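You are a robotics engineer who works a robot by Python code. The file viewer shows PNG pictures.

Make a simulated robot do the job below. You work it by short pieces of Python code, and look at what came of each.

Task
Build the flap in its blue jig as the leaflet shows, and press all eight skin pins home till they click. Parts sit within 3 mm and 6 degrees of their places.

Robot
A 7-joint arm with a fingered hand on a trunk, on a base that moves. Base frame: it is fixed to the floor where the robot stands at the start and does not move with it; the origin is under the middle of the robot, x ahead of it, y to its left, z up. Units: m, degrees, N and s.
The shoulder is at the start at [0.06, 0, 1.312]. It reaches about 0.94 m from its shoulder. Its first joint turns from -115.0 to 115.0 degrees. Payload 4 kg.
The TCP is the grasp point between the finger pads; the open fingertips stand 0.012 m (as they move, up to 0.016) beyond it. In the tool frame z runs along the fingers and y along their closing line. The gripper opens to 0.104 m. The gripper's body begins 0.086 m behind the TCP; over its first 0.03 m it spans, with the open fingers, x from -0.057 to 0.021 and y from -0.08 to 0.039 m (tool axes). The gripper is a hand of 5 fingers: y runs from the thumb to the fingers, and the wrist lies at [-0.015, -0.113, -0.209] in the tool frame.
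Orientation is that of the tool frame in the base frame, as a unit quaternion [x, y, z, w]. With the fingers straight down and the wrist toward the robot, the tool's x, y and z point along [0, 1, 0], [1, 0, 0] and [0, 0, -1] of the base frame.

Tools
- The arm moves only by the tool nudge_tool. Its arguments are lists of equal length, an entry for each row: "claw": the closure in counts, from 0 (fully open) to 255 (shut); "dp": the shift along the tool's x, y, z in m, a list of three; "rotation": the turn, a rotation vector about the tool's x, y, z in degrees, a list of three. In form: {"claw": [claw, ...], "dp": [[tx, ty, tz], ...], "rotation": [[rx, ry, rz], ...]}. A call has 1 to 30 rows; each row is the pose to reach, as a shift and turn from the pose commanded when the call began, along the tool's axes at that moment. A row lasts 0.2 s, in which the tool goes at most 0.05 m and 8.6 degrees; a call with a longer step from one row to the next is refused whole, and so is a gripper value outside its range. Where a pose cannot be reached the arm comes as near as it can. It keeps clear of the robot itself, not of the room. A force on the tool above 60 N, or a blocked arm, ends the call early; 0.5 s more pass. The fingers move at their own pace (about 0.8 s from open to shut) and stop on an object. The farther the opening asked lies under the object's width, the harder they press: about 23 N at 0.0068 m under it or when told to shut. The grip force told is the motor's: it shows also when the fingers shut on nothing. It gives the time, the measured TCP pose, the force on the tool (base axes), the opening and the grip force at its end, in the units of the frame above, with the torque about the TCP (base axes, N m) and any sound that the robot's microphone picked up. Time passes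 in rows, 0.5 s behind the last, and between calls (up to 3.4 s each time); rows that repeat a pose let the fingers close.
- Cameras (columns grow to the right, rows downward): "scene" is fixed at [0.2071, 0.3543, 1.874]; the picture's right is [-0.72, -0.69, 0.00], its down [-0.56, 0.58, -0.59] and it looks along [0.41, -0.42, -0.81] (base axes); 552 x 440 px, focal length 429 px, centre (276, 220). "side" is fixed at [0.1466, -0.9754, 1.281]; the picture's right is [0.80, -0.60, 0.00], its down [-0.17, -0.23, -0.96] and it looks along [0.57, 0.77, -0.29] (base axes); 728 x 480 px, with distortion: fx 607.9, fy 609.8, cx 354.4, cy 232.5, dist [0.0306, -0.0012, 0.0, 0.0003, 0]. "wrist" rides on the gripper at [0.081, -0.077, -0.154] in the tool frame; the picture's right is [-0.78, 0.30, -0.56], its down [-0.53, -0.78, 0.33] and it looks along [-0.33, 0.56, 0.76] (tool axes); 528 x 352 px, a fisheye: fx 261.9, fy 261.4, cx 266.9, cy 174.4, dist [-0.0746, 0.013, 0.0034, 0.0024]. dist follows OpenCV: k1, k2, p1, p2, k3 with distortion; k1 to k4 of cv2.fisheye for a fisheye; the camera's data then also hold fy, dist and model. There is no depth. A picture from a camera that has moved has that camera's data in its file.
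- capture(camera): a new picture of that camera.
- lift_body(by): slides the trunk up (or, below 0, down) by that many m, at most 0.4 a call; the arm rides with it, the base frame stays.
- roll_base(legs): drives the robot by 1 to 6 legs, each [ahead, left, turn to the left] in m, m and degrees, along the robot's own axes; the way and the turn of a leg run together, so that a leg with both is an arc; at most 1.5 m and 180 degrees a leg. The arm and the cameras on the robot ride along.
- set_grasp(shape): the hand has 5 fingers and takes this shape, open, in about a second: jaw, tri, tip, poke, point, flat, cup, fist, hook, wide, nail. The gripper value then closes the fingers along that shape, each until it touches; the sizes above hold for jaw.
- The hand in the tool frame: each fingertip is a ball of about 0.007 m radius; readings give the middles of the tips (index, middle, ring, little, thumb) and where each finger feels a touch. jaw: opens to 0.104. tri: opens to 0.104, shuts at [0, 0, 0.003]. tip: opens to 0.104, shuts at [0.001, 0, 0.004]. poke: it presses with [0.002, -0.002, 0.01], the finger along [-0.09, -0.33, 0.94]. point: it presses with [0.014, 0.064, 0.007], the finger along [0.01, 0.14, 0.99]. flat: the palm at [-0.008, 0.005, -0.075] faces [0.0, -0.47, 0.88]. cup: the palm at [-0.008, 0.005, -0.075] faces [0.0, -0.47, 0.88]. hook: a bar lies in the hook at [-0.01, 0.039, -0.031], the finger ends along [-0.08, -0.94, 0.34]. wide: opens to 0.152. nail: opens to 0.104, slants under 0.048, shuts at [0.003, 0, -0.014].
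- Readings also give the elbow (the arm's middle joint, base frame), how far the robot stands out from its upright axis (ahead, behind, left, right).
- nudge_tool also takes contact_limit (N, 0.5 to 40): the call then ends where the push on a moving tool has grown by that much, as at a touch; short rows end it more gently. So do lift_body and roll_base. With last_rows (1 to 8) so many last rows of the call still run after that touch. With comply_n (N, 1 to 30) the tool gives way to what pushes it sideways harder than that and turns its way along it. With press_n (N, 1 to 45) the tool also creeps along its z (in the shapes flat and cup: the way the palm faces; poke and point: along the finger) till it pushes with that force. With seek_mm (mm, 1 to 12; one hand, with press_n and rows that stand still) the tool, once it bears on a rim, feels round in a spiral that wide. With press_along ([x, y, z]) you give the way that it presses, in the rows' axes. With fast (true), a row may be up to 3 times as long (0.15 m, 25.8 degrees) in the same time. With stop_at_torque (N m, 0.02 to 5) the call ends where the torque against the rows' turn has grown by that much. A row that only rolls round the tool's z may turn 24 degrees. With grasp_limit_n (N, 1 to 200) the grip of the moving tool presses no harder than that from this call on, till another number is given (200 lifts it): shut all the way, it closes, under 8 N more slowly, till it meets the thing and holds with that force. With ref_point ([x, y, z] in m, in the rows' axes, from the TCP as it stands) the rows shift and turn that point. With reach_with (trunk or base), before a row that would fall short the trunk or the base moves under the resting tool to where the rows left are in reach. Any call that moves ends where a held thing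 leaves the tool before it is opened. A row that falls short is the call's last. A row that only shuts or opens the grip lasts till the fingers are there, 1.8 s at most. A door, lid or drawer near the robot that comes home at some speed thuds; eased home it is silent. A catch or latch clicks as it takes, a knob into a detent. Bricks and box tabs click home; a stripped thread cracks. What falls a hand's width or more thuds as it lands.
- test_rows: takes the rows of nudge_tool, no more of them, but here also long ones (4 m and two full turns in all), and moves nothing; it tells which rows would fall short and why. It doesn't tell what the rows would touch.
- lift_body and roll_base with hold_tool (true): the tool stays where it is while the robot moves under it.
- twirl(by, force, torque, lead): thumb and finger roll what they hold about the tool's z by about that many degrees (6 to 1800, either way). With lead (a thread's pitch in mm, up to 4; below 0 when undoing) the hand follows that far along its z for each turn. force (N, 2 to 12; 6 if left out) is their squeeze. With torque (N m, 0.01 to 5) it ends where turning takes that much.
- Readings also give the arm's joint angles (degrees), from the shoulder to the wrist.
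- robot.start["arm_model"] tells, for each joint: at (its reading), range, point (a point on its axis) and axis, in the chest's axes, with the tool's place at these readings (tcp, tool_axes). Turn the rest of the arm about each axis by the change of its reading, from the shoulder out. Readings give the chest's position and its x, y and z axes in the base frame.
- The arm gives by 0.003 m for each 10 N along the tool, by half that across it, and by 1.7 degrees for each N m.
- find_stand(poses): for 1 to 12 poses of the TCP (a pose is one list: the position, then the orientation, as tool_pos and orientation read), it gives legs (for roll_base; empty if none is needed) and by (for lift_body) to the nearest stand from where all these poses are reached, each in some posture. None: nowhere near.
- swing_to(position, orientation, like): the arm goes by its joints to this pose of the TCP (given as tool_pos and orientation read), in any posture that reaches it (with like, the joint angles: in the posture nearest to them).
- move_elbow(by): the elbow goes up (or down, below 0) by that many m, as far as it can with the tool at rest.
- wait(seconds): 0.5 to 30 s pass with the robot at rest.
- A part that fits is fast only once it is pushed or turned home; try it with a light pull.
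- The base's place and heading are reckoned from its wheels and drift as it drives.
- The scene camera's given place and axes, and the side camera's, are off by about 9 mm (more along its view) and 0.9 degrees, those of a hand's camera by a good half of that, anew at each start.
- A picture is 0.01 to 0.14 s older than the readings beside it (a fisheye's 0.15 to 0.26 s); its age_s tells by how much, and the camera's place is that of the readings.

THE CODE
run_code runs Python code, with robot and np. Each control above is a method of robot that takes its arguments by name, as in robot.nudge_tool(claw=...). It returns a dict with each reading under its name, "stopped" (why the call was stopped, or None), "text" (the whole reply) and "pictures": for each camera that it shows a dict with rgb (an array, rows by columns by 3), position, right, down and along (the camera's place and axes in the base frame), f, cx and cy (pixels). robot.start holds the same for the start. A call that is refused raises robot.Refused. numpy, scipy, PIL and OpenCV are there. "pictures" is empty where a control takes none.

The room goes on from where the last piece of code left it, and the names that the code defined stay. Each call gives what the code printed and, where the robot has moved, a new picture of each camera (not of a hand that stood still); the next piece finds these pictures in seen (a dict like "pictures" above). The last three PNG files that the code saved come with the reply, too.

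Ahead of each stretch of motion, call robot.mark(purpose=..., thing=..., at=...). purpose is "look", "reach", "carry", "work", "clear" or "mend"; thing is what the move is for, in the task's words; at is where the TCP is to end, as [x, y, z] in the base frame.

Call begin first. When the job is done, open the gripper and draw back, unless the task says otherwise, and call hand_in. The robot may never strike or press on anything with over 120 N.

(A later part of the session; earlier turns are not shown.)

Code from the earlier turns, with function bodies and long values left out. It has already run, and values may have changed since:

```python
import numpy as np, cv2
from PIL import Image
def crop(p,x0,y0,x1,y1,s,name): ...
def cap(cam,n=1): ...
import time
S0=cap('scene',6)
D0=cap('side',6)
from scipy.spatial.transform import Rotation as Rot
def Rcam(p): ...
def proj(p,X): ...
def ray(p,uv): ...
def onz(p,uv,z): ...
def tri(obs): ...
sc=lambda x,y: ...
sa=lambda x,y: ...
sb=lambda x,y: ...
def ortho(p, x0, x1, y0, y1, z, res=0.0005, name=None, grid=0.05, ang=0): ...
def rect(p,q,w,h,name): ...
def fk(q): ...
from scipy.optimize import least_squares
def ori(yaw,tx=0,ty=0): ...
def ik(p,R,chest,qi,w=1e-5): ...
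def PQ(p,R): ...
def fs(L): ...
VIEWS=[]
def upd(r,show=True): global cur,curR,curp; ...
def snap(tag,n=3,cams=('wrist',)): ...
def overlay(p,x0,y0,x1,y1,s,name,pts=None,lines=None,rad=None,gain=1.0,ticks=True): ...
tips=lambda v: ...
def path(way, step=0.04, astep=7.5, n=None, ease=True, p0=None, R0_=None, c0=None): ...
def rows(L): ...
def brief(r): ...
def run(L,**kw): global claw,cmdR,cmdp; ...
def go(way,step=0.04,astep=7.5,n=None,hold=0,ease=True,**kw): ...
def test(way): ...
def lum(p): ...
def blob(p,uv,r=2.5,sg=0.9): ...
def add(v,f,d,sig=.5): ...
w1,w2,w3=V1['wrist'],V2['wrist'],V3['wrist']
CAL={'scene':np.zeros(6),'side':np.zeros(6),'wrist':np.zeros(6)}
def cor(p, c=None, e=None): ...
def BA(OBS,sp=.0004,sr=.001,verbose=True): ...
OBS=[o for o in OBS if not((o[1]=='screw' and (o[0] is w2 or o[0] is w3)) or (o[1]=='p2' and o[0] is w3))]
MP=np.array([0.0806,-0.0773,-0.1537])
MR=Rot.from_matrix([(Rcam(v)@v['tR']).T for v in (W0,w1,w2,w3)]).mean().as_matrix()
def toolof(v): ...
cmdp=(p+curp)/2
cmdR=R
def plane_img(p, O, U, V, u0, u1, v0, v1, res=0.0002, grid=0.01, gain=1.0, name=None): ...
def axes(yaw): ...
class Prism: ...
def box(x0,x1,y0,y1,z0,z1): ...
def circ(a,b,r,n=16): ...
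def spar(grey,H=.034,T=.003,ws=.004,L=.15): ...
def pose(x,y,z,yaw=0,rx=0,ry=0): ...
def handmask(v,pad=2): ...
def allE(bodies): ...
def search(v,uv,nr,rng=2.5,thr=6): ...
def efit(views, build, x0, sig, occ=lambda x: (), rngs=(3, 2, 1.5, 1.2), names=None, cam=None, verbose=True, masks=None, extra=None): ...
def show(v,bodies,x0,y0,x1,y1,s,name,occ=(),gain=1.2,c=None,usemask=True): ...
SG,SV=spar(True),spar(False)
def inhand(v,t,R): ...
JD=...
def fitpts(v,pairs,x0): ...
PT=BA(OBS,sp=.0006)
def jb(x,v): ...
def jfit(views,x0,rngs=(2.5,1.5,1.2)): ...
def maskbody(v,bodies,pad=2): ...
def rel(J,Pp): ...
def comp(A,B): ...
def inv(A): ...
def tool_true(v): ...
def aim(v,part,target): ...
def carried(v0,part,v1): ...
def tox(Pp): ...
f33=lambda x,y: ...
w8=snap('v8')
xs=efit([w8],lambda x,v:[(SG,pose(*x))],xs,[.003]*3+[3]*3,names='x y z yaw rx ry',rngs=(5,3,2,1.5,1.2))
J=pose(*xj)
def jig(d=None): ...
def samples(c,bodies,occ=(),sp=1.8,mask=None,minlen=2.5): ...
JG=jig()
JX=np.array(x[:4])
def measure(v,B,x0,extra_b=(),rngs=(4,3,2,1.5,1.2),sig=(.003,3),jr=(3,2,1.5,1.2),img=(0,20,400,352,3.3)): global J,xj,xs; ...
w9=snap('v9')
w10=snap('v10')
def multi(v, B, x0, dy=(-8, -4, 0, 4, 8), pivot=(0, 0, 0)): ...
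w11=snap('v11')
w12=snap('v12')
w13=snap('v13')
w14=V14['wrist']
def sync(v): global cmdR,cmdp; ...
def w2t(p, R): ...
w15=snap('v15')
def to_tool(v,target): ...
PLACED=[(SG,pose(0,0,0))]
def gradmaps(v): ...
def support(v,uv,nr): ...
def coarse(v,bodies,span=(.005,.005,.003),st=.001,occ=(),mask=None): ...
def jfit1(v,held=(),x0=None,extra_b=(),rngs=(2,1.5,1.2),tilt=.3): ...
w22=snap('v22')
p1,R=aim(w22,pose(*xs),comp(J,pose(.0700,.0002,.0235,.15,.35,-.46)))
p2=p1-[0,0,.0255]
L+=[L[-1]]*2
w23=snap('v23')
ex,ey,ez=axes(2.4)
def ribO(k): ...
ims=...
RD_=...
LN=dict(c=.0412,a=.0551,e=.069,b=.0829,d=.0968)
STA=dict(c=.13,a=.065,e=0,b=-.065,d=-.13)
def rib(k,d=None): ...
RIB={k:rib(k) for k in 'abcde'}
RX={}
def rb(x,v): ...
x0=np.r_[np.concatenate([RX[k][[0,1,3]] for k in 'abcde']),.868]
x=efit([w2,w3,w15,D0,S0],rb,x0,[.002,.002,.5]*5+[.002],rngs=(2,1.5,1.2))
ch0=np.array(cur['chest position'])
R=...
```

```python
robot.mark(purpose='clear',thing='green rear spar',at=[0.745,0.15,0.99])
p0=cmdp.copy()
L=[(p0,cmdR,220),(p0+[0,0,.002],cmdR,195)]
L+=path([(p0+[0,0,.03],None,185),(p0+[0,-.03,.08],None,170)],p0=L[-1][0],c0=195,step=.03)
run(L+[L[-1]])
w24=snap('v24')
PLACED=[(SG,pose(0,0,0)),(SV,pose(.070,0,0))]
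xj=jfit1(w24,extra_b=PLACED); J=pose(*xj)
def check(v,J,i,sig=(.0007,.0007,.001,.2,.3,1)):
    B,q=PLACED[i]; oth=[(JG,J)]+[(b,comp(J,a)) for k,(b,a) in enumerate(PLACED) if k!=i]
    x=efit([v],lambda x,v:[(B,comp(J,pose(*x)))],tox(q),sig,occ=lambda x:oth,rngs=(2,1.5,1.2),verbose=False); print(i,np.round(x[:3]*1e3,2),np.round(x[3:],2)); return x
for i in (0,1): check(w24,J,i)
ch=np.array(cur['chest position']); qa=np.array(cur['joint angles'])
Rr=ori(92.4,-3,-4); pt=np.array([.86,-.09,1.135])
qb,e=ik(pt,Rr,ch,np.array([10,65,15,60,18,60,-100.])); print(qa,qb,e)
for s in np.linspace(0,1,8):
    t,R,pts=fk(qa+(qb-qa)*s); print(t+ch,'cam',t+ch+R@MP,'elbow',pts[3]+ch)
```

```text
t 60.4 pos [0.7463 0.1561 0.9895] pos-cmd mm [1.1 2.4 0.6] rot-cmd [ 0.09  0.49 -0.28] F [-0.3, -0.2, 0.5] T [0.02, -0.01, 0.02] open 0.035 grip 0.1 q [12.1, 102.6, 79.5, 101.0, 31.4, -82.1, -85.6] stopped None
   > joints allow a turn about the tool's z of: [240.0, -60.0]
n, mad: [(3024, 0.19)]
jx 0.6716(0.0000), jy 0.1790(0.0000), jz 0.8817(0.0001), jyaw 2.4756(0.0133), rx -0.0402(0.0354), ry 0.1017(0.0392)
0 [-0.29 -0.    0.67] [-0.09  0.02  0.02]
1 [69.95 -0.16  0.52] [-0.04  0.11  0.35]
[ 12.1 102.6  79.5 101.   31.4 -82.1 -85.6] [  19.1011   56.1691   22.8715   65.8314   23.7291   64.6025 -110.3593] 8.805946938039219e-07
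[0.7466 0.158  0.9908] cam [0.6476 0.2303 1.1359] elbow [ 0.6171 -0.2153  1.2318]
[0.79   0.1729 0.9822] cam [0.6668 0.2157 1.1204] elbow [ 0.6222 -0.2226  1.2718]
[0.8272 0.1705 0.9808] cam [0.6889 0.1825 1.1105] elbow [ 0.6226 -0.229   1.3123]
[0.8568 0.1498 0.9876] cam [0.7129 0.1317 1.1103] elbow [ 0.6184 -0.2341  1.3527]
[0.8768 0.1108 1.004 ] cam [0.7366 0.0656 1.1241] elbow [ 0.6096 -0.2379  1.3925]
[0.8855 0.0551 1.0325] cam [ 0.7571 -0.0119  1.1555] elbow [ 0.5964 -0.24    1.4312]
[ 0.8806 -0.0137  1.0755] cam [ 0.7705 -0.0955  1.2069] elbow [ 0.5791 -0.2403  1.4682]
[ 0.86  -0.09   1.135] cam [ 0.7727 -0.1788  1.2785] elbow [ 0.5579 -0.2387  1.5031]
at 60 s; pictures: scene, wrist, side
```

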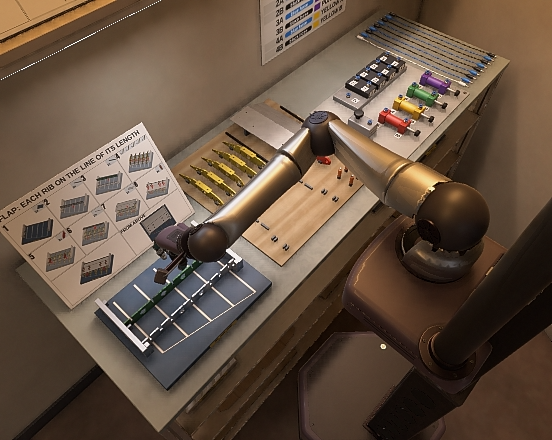

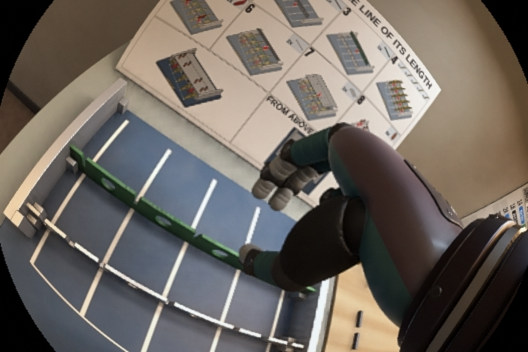

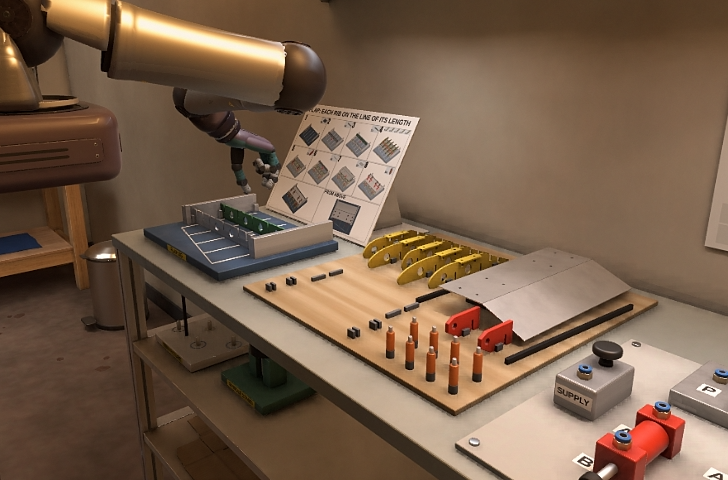

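```python
pa=w2t(comp(pose(*RX['a']),pose(.035,0,.038))[0],Rr)
robot.mark(purpose='reach',thing='rib for line 2',at=[float(a) for a in pa])
pt=np.array([.845,-.09,1.135]); qb,e=ik(pt,Rr,ch,qb)
r=robot.swing_to(position=[float(a) for a in pt],orientation=[float(a) for a in Rot.from_matrix(Rr).as_quat()],like=[float(a) for a in qb]); upd(r,False); cmdp,cmdR=pt.copy(),Rr.copy(); brief(r)
r=robot.lift_body(by=-0.165); upd(r,False); cmdp=cmdp-[0,0,.165]; brief(r); print(cur['chest position'],cur['elbow'])
V25=snap('v25',cams=('wrist','side')); w25=V25['wrist']
test([(pa+[0,0,.025],Rr),(pa,Rr)])
_=show(w25,rb(x,0),0,0,400,352,3.3,'a.png')
```

```text
t 65.1 pos [ 0.8445 -0.0905  1.1337] pos-cmd mm [-0.5 -0.5 -1.3] rot-cmd [-0.21  0.16 -0.22] F [-0.4, -0.6, 0.5] T [0.0, 0.0, -0.01] open 0.0353 grip 0.1 q [20.7, 54.1, 24.7, 70.2, 23.0, 62.5, -110.4] stopped None
t 67.8 pos [ 0.8439 -0.0883  0.9705] pos-cmd mm [-1.1  1.7  0.5] rot-cmd [-0.21  0.16 -0.22] F [0.0, 0.2, 0.0] T [0.0, 0.0, 0.0] open 0.0353 grip 0.1 q [20.7, 54.0, 24.6, 70.2, 23.1, 62.5, -110.4] stopped None
[0.2235, -0.1452, 1.143] [0.5462, -0.2456, 1.3483]
every row is in reach
fingertips at the last pose, as now bent (base frame): [[0.924, -0.053, 0.906], [0.942, -0.052, 0.907], [0.955, -0.086, 0.965], [0.966, -0.087, 0.973], [0.935, -0.102, 0.905]]
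at 68 s; pictures: scene, wrist, side, a.png
```

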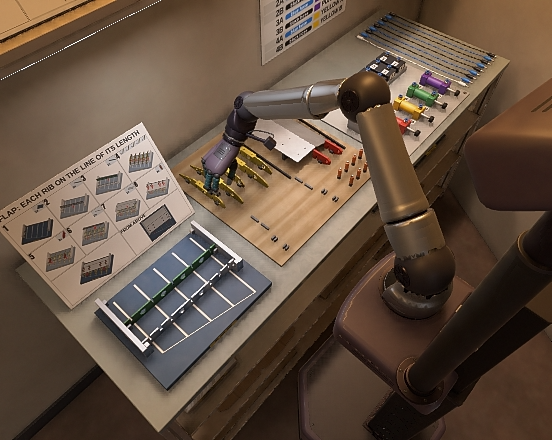

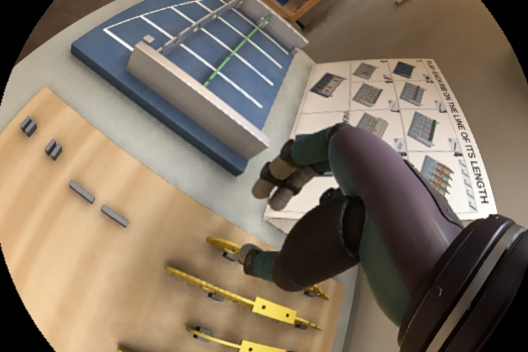

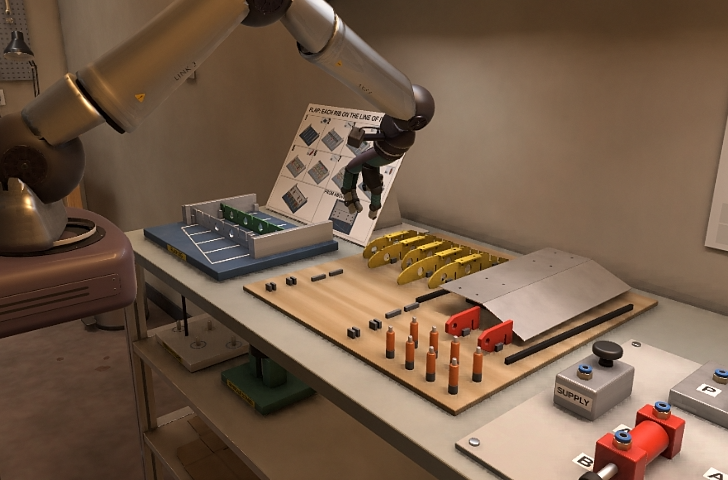

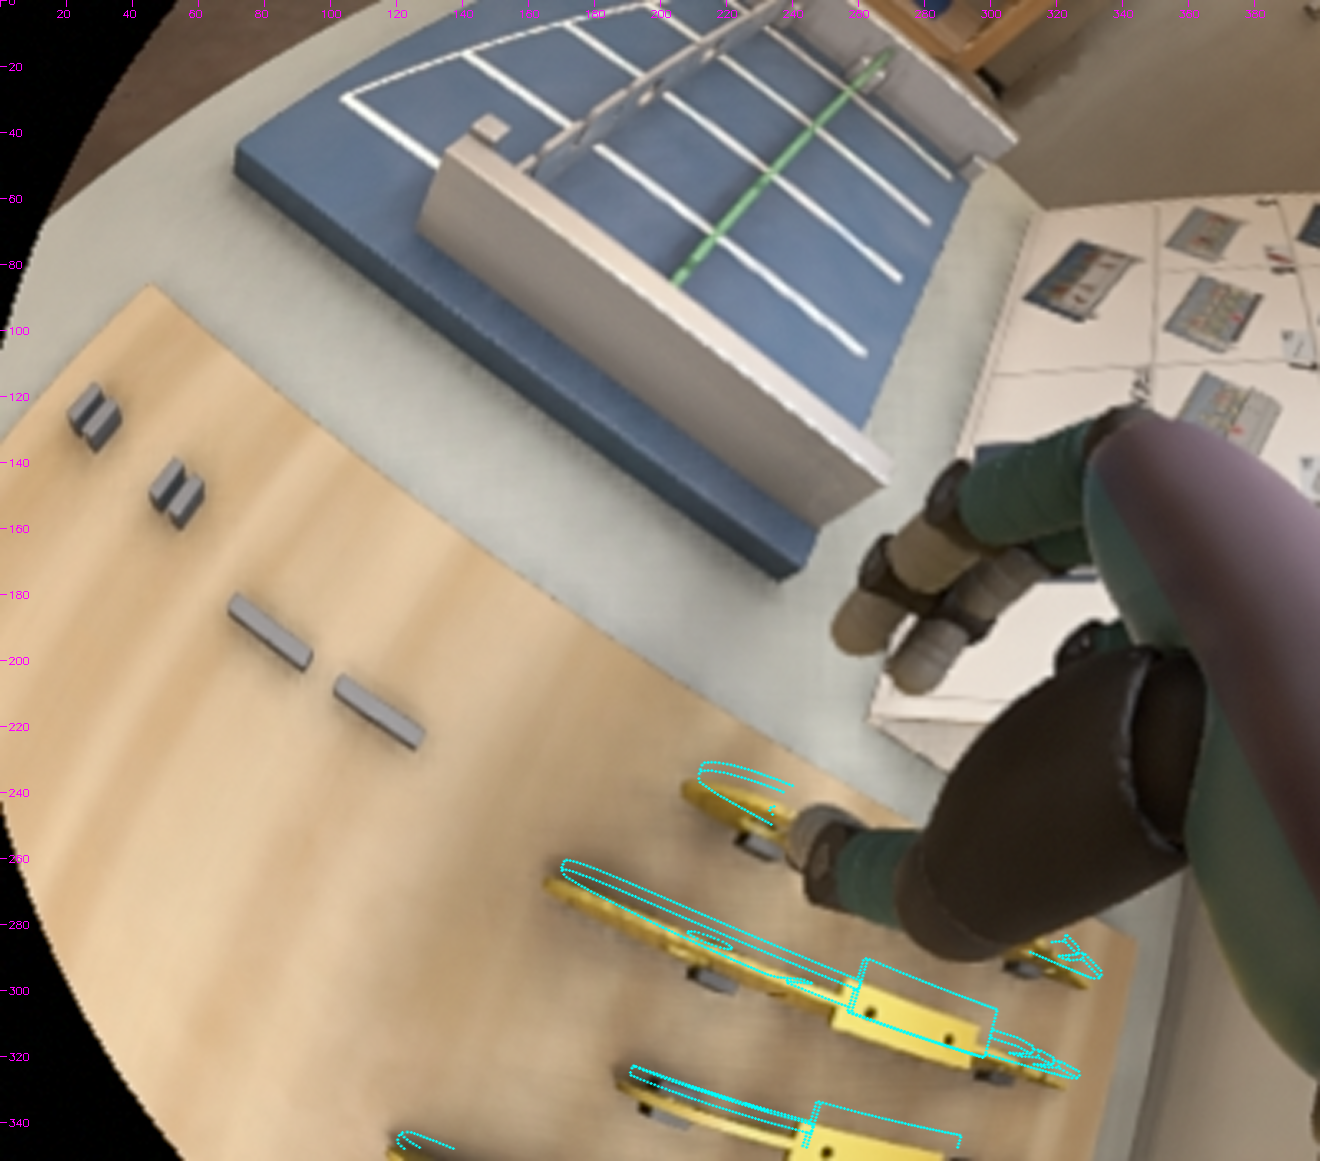

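```python
def jb2(x,v): J_=pose(*x); return [(JG,J_)]+[(B,comp(J_,q)) for B,q in PLACED]
x0=np.r_[JX,0,0]; x0[:3]+=coarse(w25,jb2(x0,0),span=(.01,.01,.003),st=.001)
xj25=jfit1(w25,x0=x0,extra_b=PLACED)
_=show(w25,jb2(xj25,0),50,0,330,200,4.5,'a.png')
HE=[]  # (view, camera pose in jig frame)
def addHE(v,x):
    c=cor(v); HE.append((v,comp(inv(pose(*x)),(c['position'],Rcam(c).T))))
for v in VIEWS:
    if 'jig' in v and v['tag']!='v17x': addHE(v,v['jig'])
for v,x in ((w8,[.6707,.1797,.8792,2.5297,-.0947,.0049]),(w9,[.6720,.1806,.8805,2.4872,-.1031,.0616]),(w10,[.6707,.1815,.8793,2.5809,-.0464,.0459]),(w11,[.6719,.1808,.8794,2.562,.0025,.0101]),(w12,[.6720,.1798,.8803,2.5871,-.0817,-.0616]),(w13,[.6722,.18,.8803,2.6364,.0392,.1037]),(w14,[.6731,.1815,.8802,2.5909,-.0113,-.1447])): addHE(v,x)
def solveHE(zprior=(0.0,.001)):
    def f(x,det=False):
        J_=pose(*x[6:10]); r=[]
        for v,C in HE:
            c=cor(v,x[:6],np.zeros(6)); W=comp(J_,C)
            r.append(np.r_[(c['position']-W[0])/.0009,Rot.from_matrix(Rcam(c).T@W[1].T).as_rotvec()/.0013])
        if det: return np.array(r)
        d=MR@x[:3]
        return np.r_[np.concatenate(r),(d-[-.0033,.0024,zprior[0]])/[.002,.0008,zprior[1]],x[3:6]/.008]
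    s=least_squares(f,np.r_[CAL['wrist'],JX],x_scale=[.001]*9+[.1]); x=s.x
    print('DEL',MR@x[:3]*1e3,'rot',np.degrees(x[3:6]),'jig',x[6:])
    for (v,C),r in zip(HE,f(x,True)): print(v['tag'],(r[:3]*.9).round(1),np.degrees(r[3:]*.0013).round(2),end=' | ')
    return x
xh=solveHE()
```

```text
n, mad: [(1889, 0.25)]
jx 0.6689(0.0001), jy 0.1742(0.0002), jz 0.8802(0.0001), jyaw 2.4707(0.0351), rx -0.0838(0.0309), ry 0.2982(0.0419)
DEL [-4.2336  2.453   0.4325] rot [ 0.1245 -0.0034  0.2652] jig [0.674  0.1771 0.8816 2.3879]
v17 [-0.1 -2.2 -0.6] [-0.15 -0.11 -0.09] | v18 [-0.5  1.8  0.3] [ 0.   -0.01 -0.01] | v19 [-0.1 -0.8 -0.5] [ 0.07 -0.03 -0.05] | v20 [-1.2  0.9  1. ] [ 0.02  0.04 -0.02] | v21 [-0.   0.5 -0.3] [0.03 0.08 0.05] | v22 [0.9 0.2 0.5] [-0.04  0.02 -0.01] | v23 [-0.9  0.4  0.3] [ 0.1  -0.02 -0.01] | v24 [ 0.1 -1.5  1.5] [-0.04  0.08 -0.05] | v25 [ 0.  -0.3  0.3] [-0.06  0.29 -0.06] | v8 [-0.6 -0.2 -0.9] [-0.08 -0.02  0.  ] | v9 [0.5 0.4 0.4] [-0.1   0.03 -0.04] | v10 [-0.9  1.  -0.7] [-0.04  0.02  0.05] | v11 [ 0.5  0.3 -0.8] [-0.   -0.02  0.03] | v12 [ 0.4 -0.4 -0.3] [-0.09 -0.09  0.06] | v13 [ 1.2 -0.7  0. ] [0.02 0.08 0.11] | v14 [ 0.6  0.6 -0.3] [-0.02 -0.17  0.06] |
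at 68 s; pictures: a.png
```

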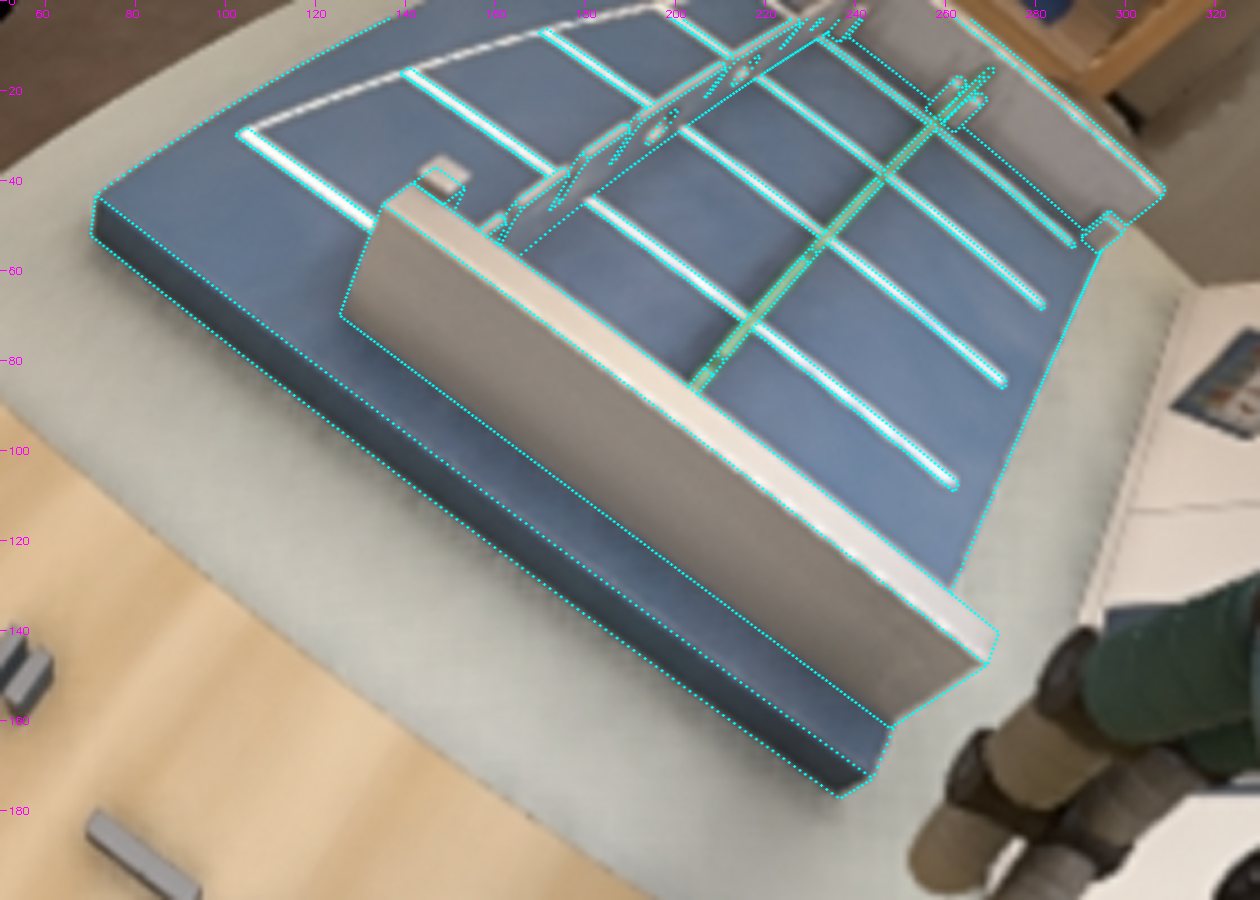

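```python
CAL['wrist']=xh[:6].copy(); DEL=MR@xh[:3]; JX=xh[6:10].copy()
for v in VIEWS:
    if v['cam']=='wrist': v.pop('e',None)
def BA2(OBS):
    names=sorted({o[1] for o in OBS}); names=[n for n in names if sum(o[1]==n for o in OBS)>1]
    vs=[]
    for o in OBS:
        if not any(o[0] is v for v in vs): vs.append(o[0])
    ws=[v for v in vs if v['cam']=='wrist']
    X0=np.array([PT[n] for n in names])
    G=[(v,[names.index(o[1]) for o in OBS if o[0] is v and o[1] in names],np.array([o[2] for o in OBS if o[0] is v and o[1] in names]),np.array([o[3] for o in OBS if o[0] is v and o[1] in names])) for v in vs]
    known={'l%df'%(3-k):comp(pose(*JX),pose(JD['l3']+k*JD['dl']*.8+.001,k*.065,0))[0] for k in range(-2,3)}
    def f(x):
        C={'scene':x[:6],'side':x[6:12],'wrist':CAL['wrist']}; E=x[12:12+6*len(ws)].reshape(-1,6); X=x[12+6*len(ws):].reshape(-1,3); r=[]
        for v,ix,uv,s in G:
            e=next((E[i] for i,w in enumerate(ws) if w is v),np.zeros(6))
            d=(proj(cor(v,C[v['cam']],e),X[ix])-uv)/s[:,None]; r.append((d/(1+(d/3)**2)**.25).ravel())
        r+=[(X[names.index(k)]-p)/.0008 for k,p in known.items()]
        r+=[x[:12]/(([.012]*3+[.01]*3)*2),(E/([.0009]*3+[.0012]*3)).ravel()]
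        return np.concatenate(r)
    s=least_squares(f,np.r_[CAL['scene'],CAL['side'],np.zeros(6*len(ws)),X0.ravel()],x_scale=1e-3); x=s.x
    CAL.update(scene=x[:6],side=x[6:12])
    for i,w in enumerate(ws): w['e']=x[12+6*i:18+6*i]; print(w.get('tag'),w['e'][:3]*1e3,np.degrees(w['e'][3:]))
    return dict(zip(names,x[12+6*len(ws):].reshape(-1,3)))
PT=BA2(OBS)
for k in ('FL','FR','BR','a_f','c_f','e_f','p1','p8','h1','h8'): print(k,PT[k])
x0=np.r_[np.concatenate([RX[k][[0,1,3]]+[.002,-.004,0] for k in 'abcde']),.869]
x=efit([w2,w3,D0,S0],rb,x0,[.002,.002,.3]*5+[.002],rngs=(3,2,1.5,1.2))
for i,k in enumerate('abcde'): RX[k]=np.array([x[3*i],x[3*i+1],x[15],x[3*i+2]]); print(k,RX[k])
xr=x.copy()
_=show(w25,rb(x,0),110,220,350,352,5.5,'a.png')
def tipsT(v): tp,tR=toolof(v); return tp+v['tips']@tR.T
ims=[overlay(cor(v),225,165,305,275,6,None,tipsT(v),rad=.0062,gain=1.3) for v in (w15,w24,w25)]
Image.fromarray(np.hstack(ims)).save('b.png')
overlay(cor(V25['side']),320,160,410,235,10,'c.png',tipsT(w25),rad=.0062,gain=1.4)
```

```text
v1 [-0.7462 -0.117   0.0112] [ 0.0227  0.0469 -0.0351]
v2 [-0.7915  0.5448  0.1539] [-0.0068  0.081   0.0488]
v3 [-0.2387  0.0926 -0.6161] [ 0.0062 -0.0658  0.0411]
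v6 [-0.8106 -0.8199 -0.154 ] [-0.0435  0.0176  0.035 ]
FL [ 0.5935 -0.0634  0.8662]
FR [ 0.6139 -0.5616  0.8676]
BR [ 1.1117 -0.5393  0.8674]
a_f [ 0.917  -0.0857  0.9061]
c_f [ 0.9198 -0.1811  0.9061]
e_f [ 0.9238 -0.2765  0.9059]
p1 [ 0.6349 -0.4191  0.9137]
p8 [ 0.6842 -0.5309  0.914 ]
h1 [ 0.8152 -0.3751  0.9109]
h8 [ 1.0752 -0.3977  0.9117]
n, mad: [(436, 0.3), (516, 0.32), (687, 0.31), (485, 0.23)]
a [ 0.8981 -0.0857  0.8702  2.6112]
b [ 0.9003 -0.1336  0.8702  2.5   ]
c [ 0.9018 -0.1816  0.8702  2.761 ]
d [ 0.9036 -0.2295  0.8702  2.5557]
e [ 0.9055 -0.2773  0.8702  2.6779]
at 68 s; pictures: a.png, b.png, c.png
```

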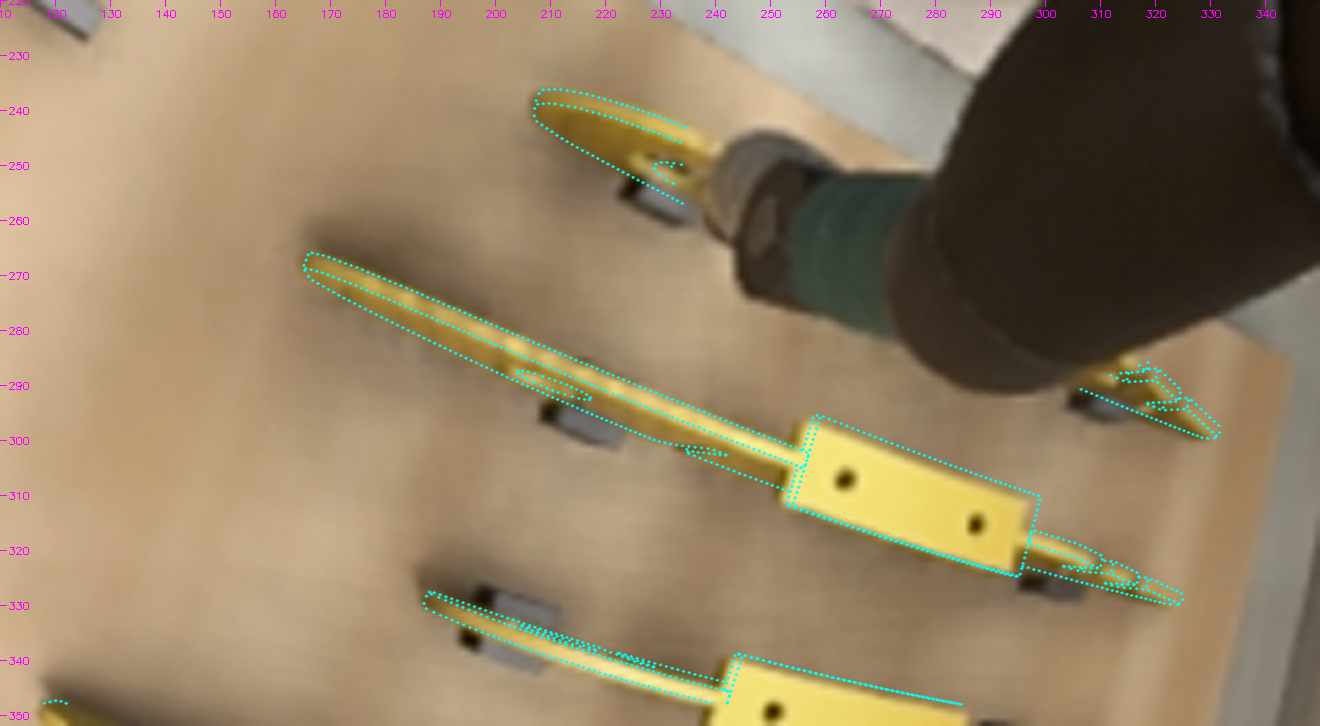

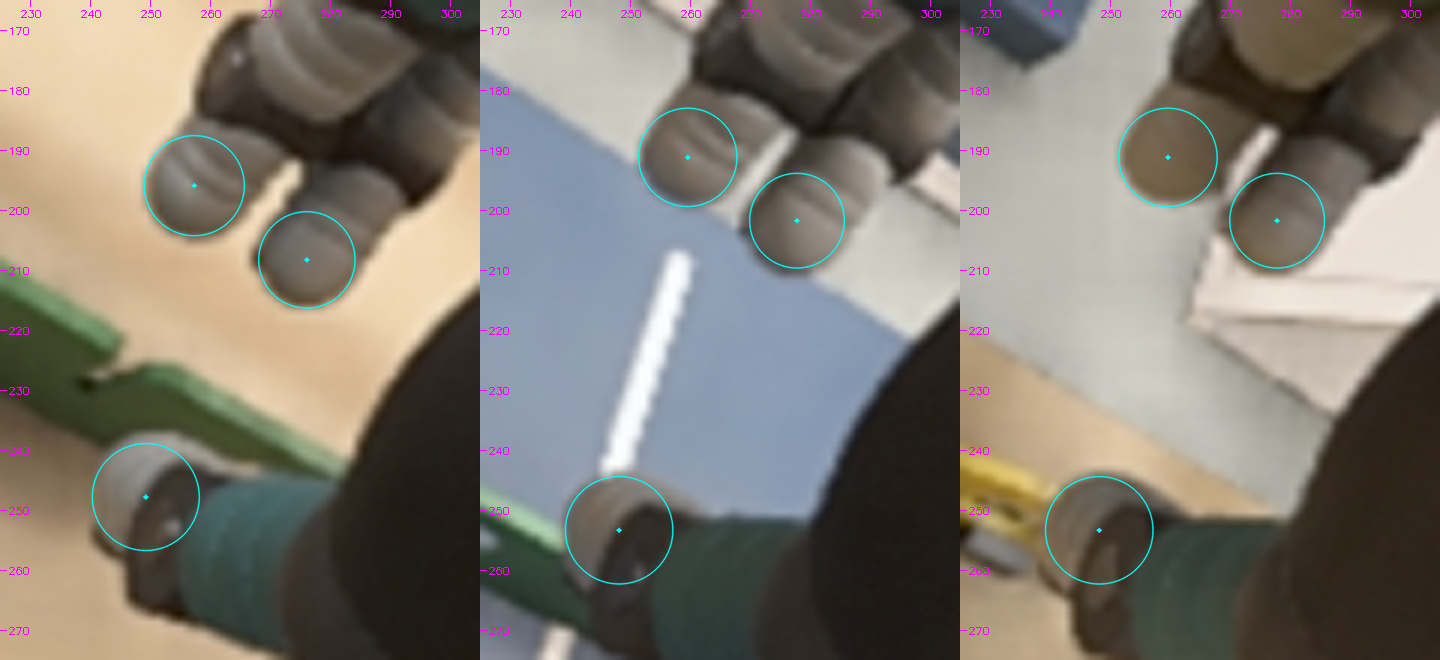

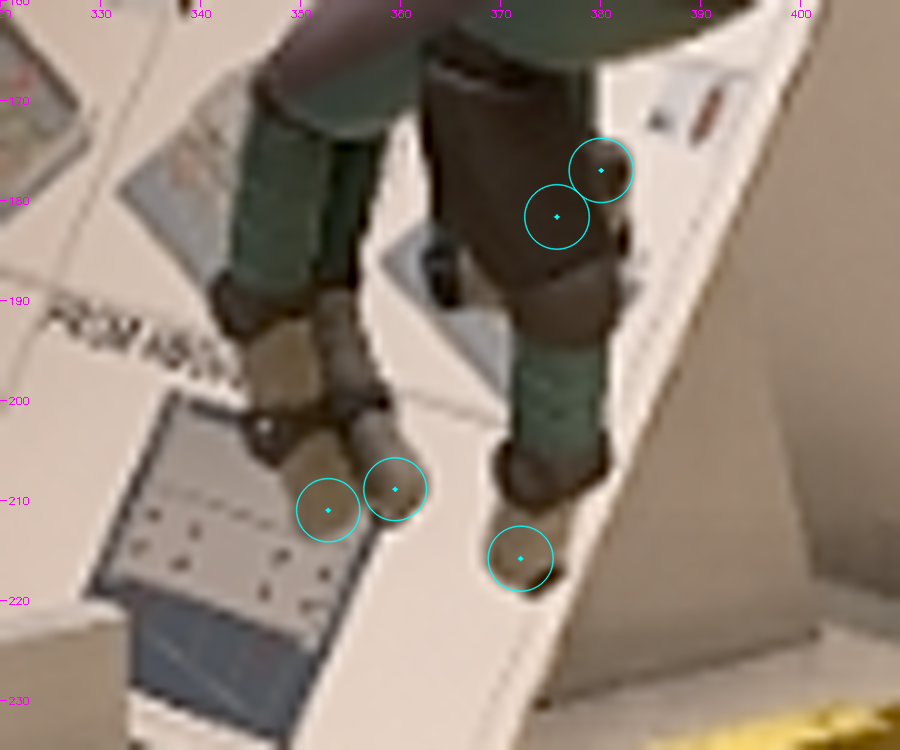

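```python
def jig(d=None):
    d=d or JD; g=type('o',(),d); B=[box(g.px0,g.px1,-g.pyy,g.pyy,-.016,0)]
    for s in (1,-1):
        B.append(Prism([(s*g.W,0),(s*(g.W+g.wt),0),(s*(g.W+g.wt),g.wh),(s*g.W,g.wh)],(1,2),g.xf,g.xb))
        lo,hi=sorted((s*g.py,s*g.W))
        for x in (0,g.gap):
            for k in (1,-1): B.append(Prism([(x+k*g.sw,0),(x+k*g.pt,0),(x+k*g.pt,g.ph),(x+k*(g.sw+g.cf),g.ph),(x+k*g.sw,g.ph-.004)],(0,2),lo,hi))
        lo,hi=sorted((s*g.fy,s*g.W)); B.append(box(g.tf,g.fx,lo,hi,0,g.th)); B.append(box(g.bx,g.bx2,lo,hi,0,g.bh))
    for k in range(-2,3): B.append(box(g.l3+k*g.dl*.8,g.lb,k*.065-g.lw,k*.065+g.lw,0,.0002))
    return B
JD['th']=.045; JG=jig()
_rib=rib
def rib(k,d=None):
    d=d or RD_; B=_rib(k,d); B[1].holes=[circ(u,0,d.get('pr',.0018),6) for u in (d.get('p0',.018),d.get('p1',.052))]; return B
RIB={k:rib(k) for k in 'abcde'}
def grasp_pose(Pr,R,x=.035,z=.035,tipz=.003):
    return comp(Pr,pose(x,0,z))[0]-R@np.array([0,0,tipz])
pa=grasp_pose(pose(*RX['a']),Rr)
cmdp=cmdp+(curp+toolof(w25)[0])/2-cmdp
go([(pa+[-.02,0,.045],Rr,178),(pa+[0,0,.02],Rr,182)],step=.03,hold=3)
w26=snap('v26'); print(cur['fingertips'],toolof(w26)[0])
d=coarse(w26,rb(xr,0),span=(.004,.004,.003)); print(d)
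x0=xr.copy(); x0[0:15:3]+=d[0]; x0[1:15:3]+=d[1]; x0[15]+=d[2]
x=efit([w26],rb,x0,[.001,.001,.3]*5+[.001],rngs=(2,1.5,1.2)); print(x)
_=show(w26,rb(x,0),110,150,400,352,4.6,'a.png')
```

```text
t 69.6 pos [ 0.9343 -0.0833  0.9284] pos-cmd mm [1.4 0.9 0.2] rot-cmd [-0.1   0.04 -0.22] F [-0.1, 0.1, -0.8] T [-0.02, -0.01, 0.01] open 0.0311 grip 0.0 q [12.5, 72.8, 22.4, 38.9, 19.6, 72.7, -105.3] stopped None
   > mean force: [0.3, 0.14, -0.01]
   > joints allow a turn about the tool's z of: [210.0, -20.0]
[[0.0094, 0.022, 0.0041], [-0.0088, 0.0226, 0.0041], [-0.0249, -0.0069, -0.0551], [-0.0356, -0.0077, -0.0619], [-0.0004, -0.0233, 0.0031]] [ 0.9341 -0.0839  0.9272]
[ 0.    -0.002  0.001]
n, mad: [(973, 0.29)]
[ 0.899  -0.0868  1.8275  0.9012 -0.1348  2.4402  0.9032 -0.1836  1.7785  0.9036 -0.2312  2.4634  0.9055 -0.2793  2.6779  0.869 ]
at 70 s; pictures: scene, wrist, side, a.png
```

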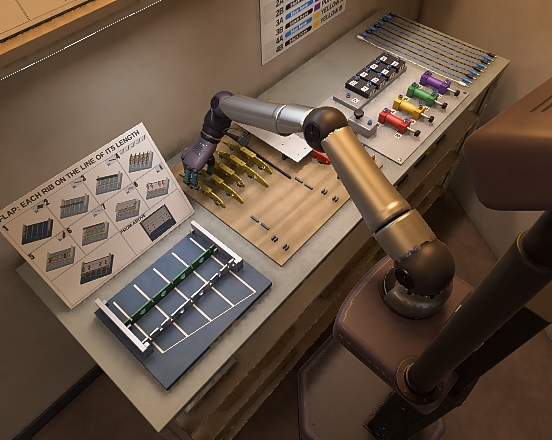

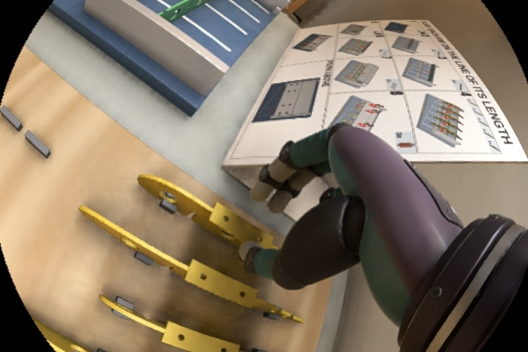

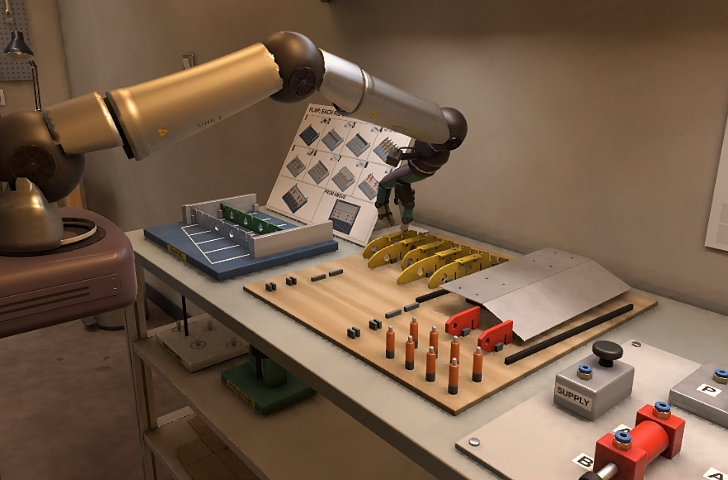

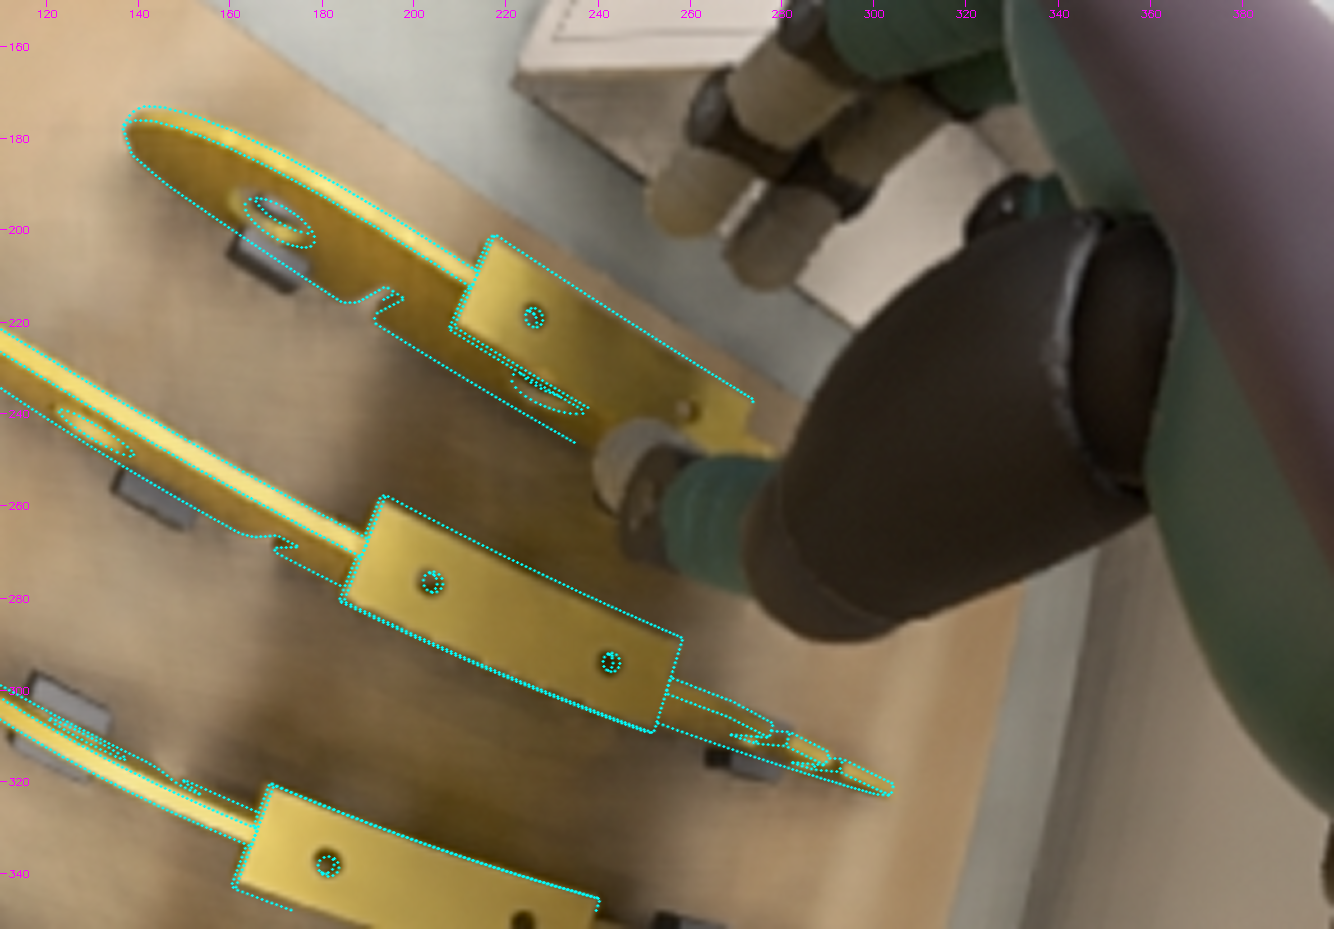

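```python
def rib(k,d=None):
    g=type('o',(),d or RD_); Ln=LN[k]+g.dL; top=lambda x:g.H+(g.zt-g.H)*(x-g.xk)/(g.xt-g.xk)
    Pp=[(-Ln+.004,.002),(-Ln+.012,0)]
    for u in (0,.07): Pp+=[(u-.0035,0),(u-.002,.004),(u-.002,g.sd),(u+.002,g.sd),(u+.002,.004),(u+.0035,0)]
    Pp+=[(g.xt,0),(g.xt,g.zt)]
    for u,z in ((g.n2,g.z2),(g.n1,g.z1)): Pp+=[(u+g.nw,top(u+g.nw)),(u+g.nw,z),(u-g.nw,z),(u-g.nw,top(u-g.nw))]
    Pp+=[(g.xk,g.H),(g.f1,g.H),(g.f1,g.H-g.ft),(g.f0,g.H-g.ft),(g.f0,g.H)]
    for a in np.linspace(0,90,9): Pp.append((-Ln*np.sin(np.radians(a))**g.ex,g.nz+(g.H-g.nz)*np.cos(np.radians(a))))
    web=Prism(Pp,(0,2),-g.T/2,g.T/2,[circ(.035,g.hz,g.hr,14),circ(g.hx-g.hk*(Ln-.069),g.hz2,g.hr2,14)])
    web.sharp=np.array([False,False]+[True,False,True,True,False,True]*2+[True]*10+[False]+[True]*4+[False]*9)
    fl=Prism([(g.f0,-g.fw),(g.f1,-g.fw),(g.f1,g.fw),(g.f0,g.fw)],(0,1),g.H-g.ft,g.H,[circ(u,0,g.pr,6) for u in (g.p0,g.p1)])
    return [web,fl]
RD_.update(dL=0,ex=1,hx=-.030,hk=.3,hz2=.015,hr2=.007,pr=.0022,p0=.018,p1=.052)
rk='H f0 f1 fw xk xt zt n1 n2 z1 z2 sd hz hr nz dL ex hx hk hz2 hr2 pr p0 p1'.split()
vs=[w26,w25,w3,w2,D0]
def rb2(x,v):
    d=dict(RD_); d.update(zip(rk,x[21:21+len(rk)]))
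    return [(rib(k,d),pose(x[3*i],x[3*i+1],x[15],x[3*i+2],x[16+i])) for i,k in enumerate('abcde')]
n=21+len(rk)
def camr(x,v):
    i=[k for k,w in enumerate(vs) if w is v][0]; return cor(v,e=v.get('e',np.zeros(6))+np.r_[x[n+3*i:n+3*i+3],0,0,0])
e0=np.zeros((len(vs),3)); e0[0]=[-.0009,.0012,.0005]; e0[1]=[.001,0,0]
skin_occ=[([box(.79,1.09,-.50,-.348,.905,.911)],pose(0,0,0))]
t=time.time()
x=efit(vs,rb2,np.r_[xr,np.zeros(5),[RD_[k] for k in rk],e0.ravel()],[.001,.001,.3]*5+[.001]+[1.5]*5+[.1 if k in('ex','hk') else .0015 for k in rk]+[.001]*(3*len(vs)),cam=camr,rngs=(2,1.5,1.2),occ=lambda x:skin_occ)
print(time.time()-t,x[:21]); print(dict(zip(rk,x[21:n].round(4)))); print(x[n:].reshape(-1,3))
_=show(w26,rb2(x,0),70,160,320,352,5.4,'a.png',c=camr(x,w26)); _=show(D0,rb2(x,0),355,222,520,295,8,'b.png',c=camr(x,D0))
```

```text
n, mad: [(1069, 0.14), (546, 0.14), (509, 0.24), (444, 0.22), (655, 0.25)]
39.28133583068848 [ 0.8979 -0.0857  2.176   0.8999 -0.1337  2.2712  0.9019 -0.182   2.3698  0.9037 -0.2296  2.3586  0.9055 -0.2772  2.5223  0.8698  0.469   0.2506 -0.2924
  0.0348  0.6404]
{'H': np.float64(0.0365), 'f0': np.float64(0.006), 'f1': np.float64(0.0637), 'fw': np.float64(0.008), 'xk': np.float64(0.0781), 'xt': np.float64(0.1552), 'zt': np.float64(0.0064), 'n1': np.float64(0.0969), 'n2': np.float64(0.1214), 'z1': np.float64(0.0169), 'z2': np.float64(0.0088), 'sd': np.float64(0.018), 'hz': np.float64(0.0173), 'hr': np.float64(0.0066), 'nz': np.float64(0.0089), 'dL': np.float64(-0.0012), 'ex': np.float64(0.8457), 'hx': np.float64(-0.0303), 'hk': np.float64(0.3334), 'hz2': np.float64(0.0151), 'hr2': np.float64(0.0083), 'pr': np.float64(0.0025), 'p0': np.float64(0.0178), 'p1': np.float64(0.0516)}
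[[-0.0007  0.0014  0.0001]
 [ 0.0013  0.0004  0.0008]
 [-0.0002  0.     -0.0003]
 [-0.0002 -0.0001  0.0005]
 [ 0.0004  0.0001 -0.0001]]
at 70 s; pictures: a.png, b.png
```

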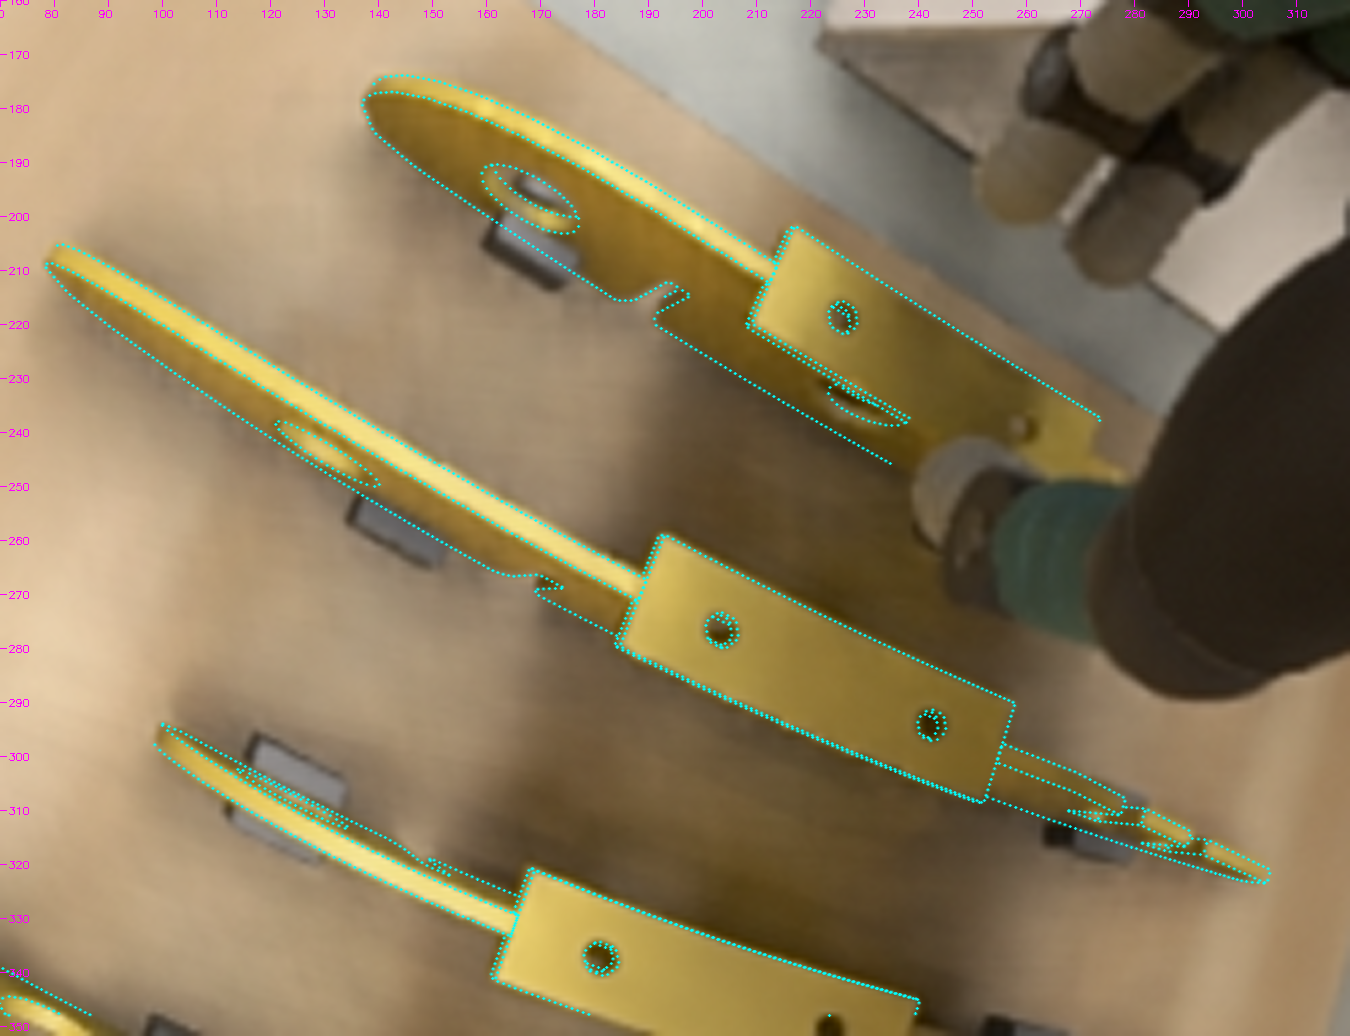

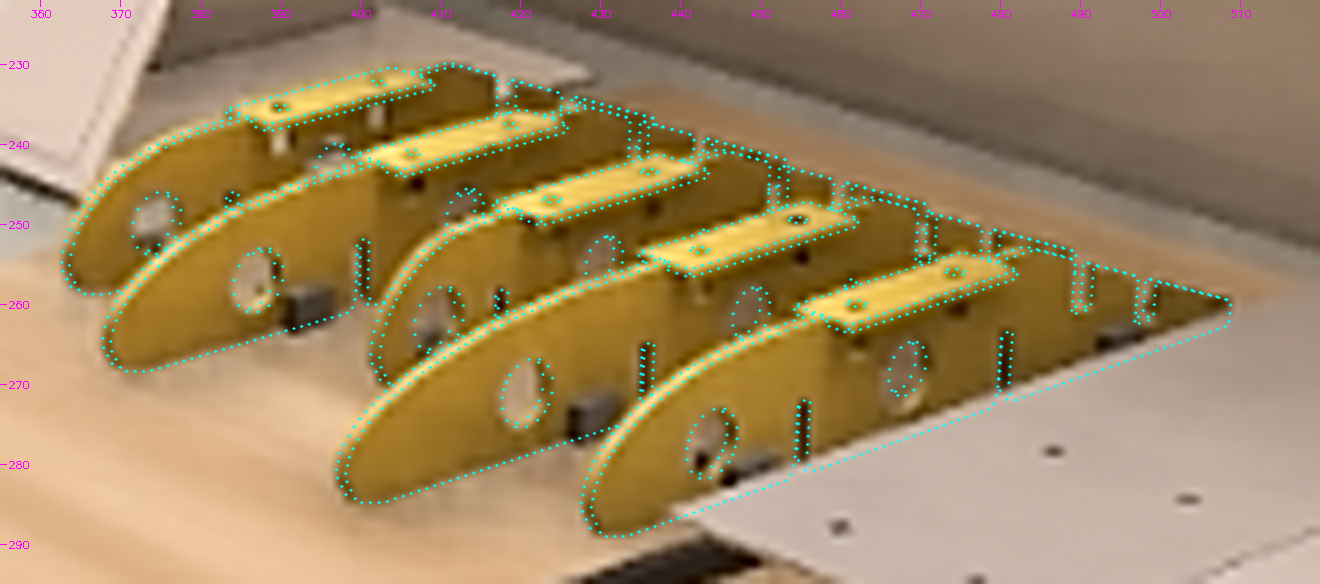

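```python
RD_.update({k:float(a) for k,a in zip(rk,x[21:n])}); RD_.update(f0=.0061,f1=.0639,p0=.018,p1=.052,pr=.0022,hr=.0078,hz=.0162,hr2=.0078,H=.0363,hx=-.0304,n2=.1216,sd=.018)
RIB={k:rib(k) for k in 'abcde'}
for i,k in enumerate('abcde'): RX[k]=np.array([x[3*i]-.0002,x[3*i+1],x[15],x[3*i+2]])
LEFT=list('abcde')
def ribs_here(v,k,span=(.004,.004,.003)):
    # pose of rib k as picture v sees it, with the ribs still on the board fitted together
    def b(x,v): return [(RIB[j],pose(*(RX[j]+np.r_[x[:3],0]+(np.r_[x[3:5],0,x[5]] if j==k else 0)),x[6] if j==k else 0)) for j in LEFT]
    d=coarse(v,b(np.zeros(7),v),span=span)
    x=efit([v],b,np.r_[d,0,0,0,0],[.001]*3+[.0004,.0004,.3,1.0],rngs=(2,1.5,1.2))
    print('shift',x[:5]*1e3,x[5:]); return b(x,v)[LEFT.index(k)][1],b(x,v)
def tip_rel(v,Pr):
    T=tool_true(v); Q=(T[0]+v['tips'][[0,1,4]]@T[1].T-Pr[0])@Pr[1]; print('tips in part frame mm',np.round(Q*1e3,1).tolist()); return Q
Pr,bs=ribs_here(w26,'a')
p,R=to_tool(w26,(grasp_pose(Pr,Rr,z=.0350),Rr))
go([(p,R,190)],n=4,hold=3)
w27=snap('v27'); Pr,bs=ribs_here(w27,'a'); tip_rel(w27,Pr)
_=show(w27,bs,70,130,330,352,5,'a.png')
```

```text
n, mad: [(1064, 0.18)]
shift [ 1.1989 -1.3029 -0.6375 -0.1266  0.0685] [-0.0957  0.0276]
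t 71.1 pos [ 0.9339 -0.0861  0.9092] pos-cmd mm [1.6 0.1 1.1] rot-cmd [ 0.1   0.18 -0.28] F [-0.1, -0.1, -0.2] T [-0.01, 0.0, 0.0] open 0.0283 grip 0.1 q [13.0, 74.7, 22.6, 38.6, 19.7, 71.7, -106.8] stopped None
   > mean force: [0.01, 0.04, -0.07]
   > joints allow a turn about the tool's z of: [210.0, -20.0]
n, mad: [(1144, 0.19)]
shift [ 0.5559 -0.9989  0.0264 -0.1145 -0.0531] [-0.1802 -0.2466]
tips in part frame mm [[28.0, 18.2, 36.6], [45.0, 18.6, 36.7], [36.5, -24.0, 34.4]]
at 71 s; pictures: scene, wrist, side, a.png
```

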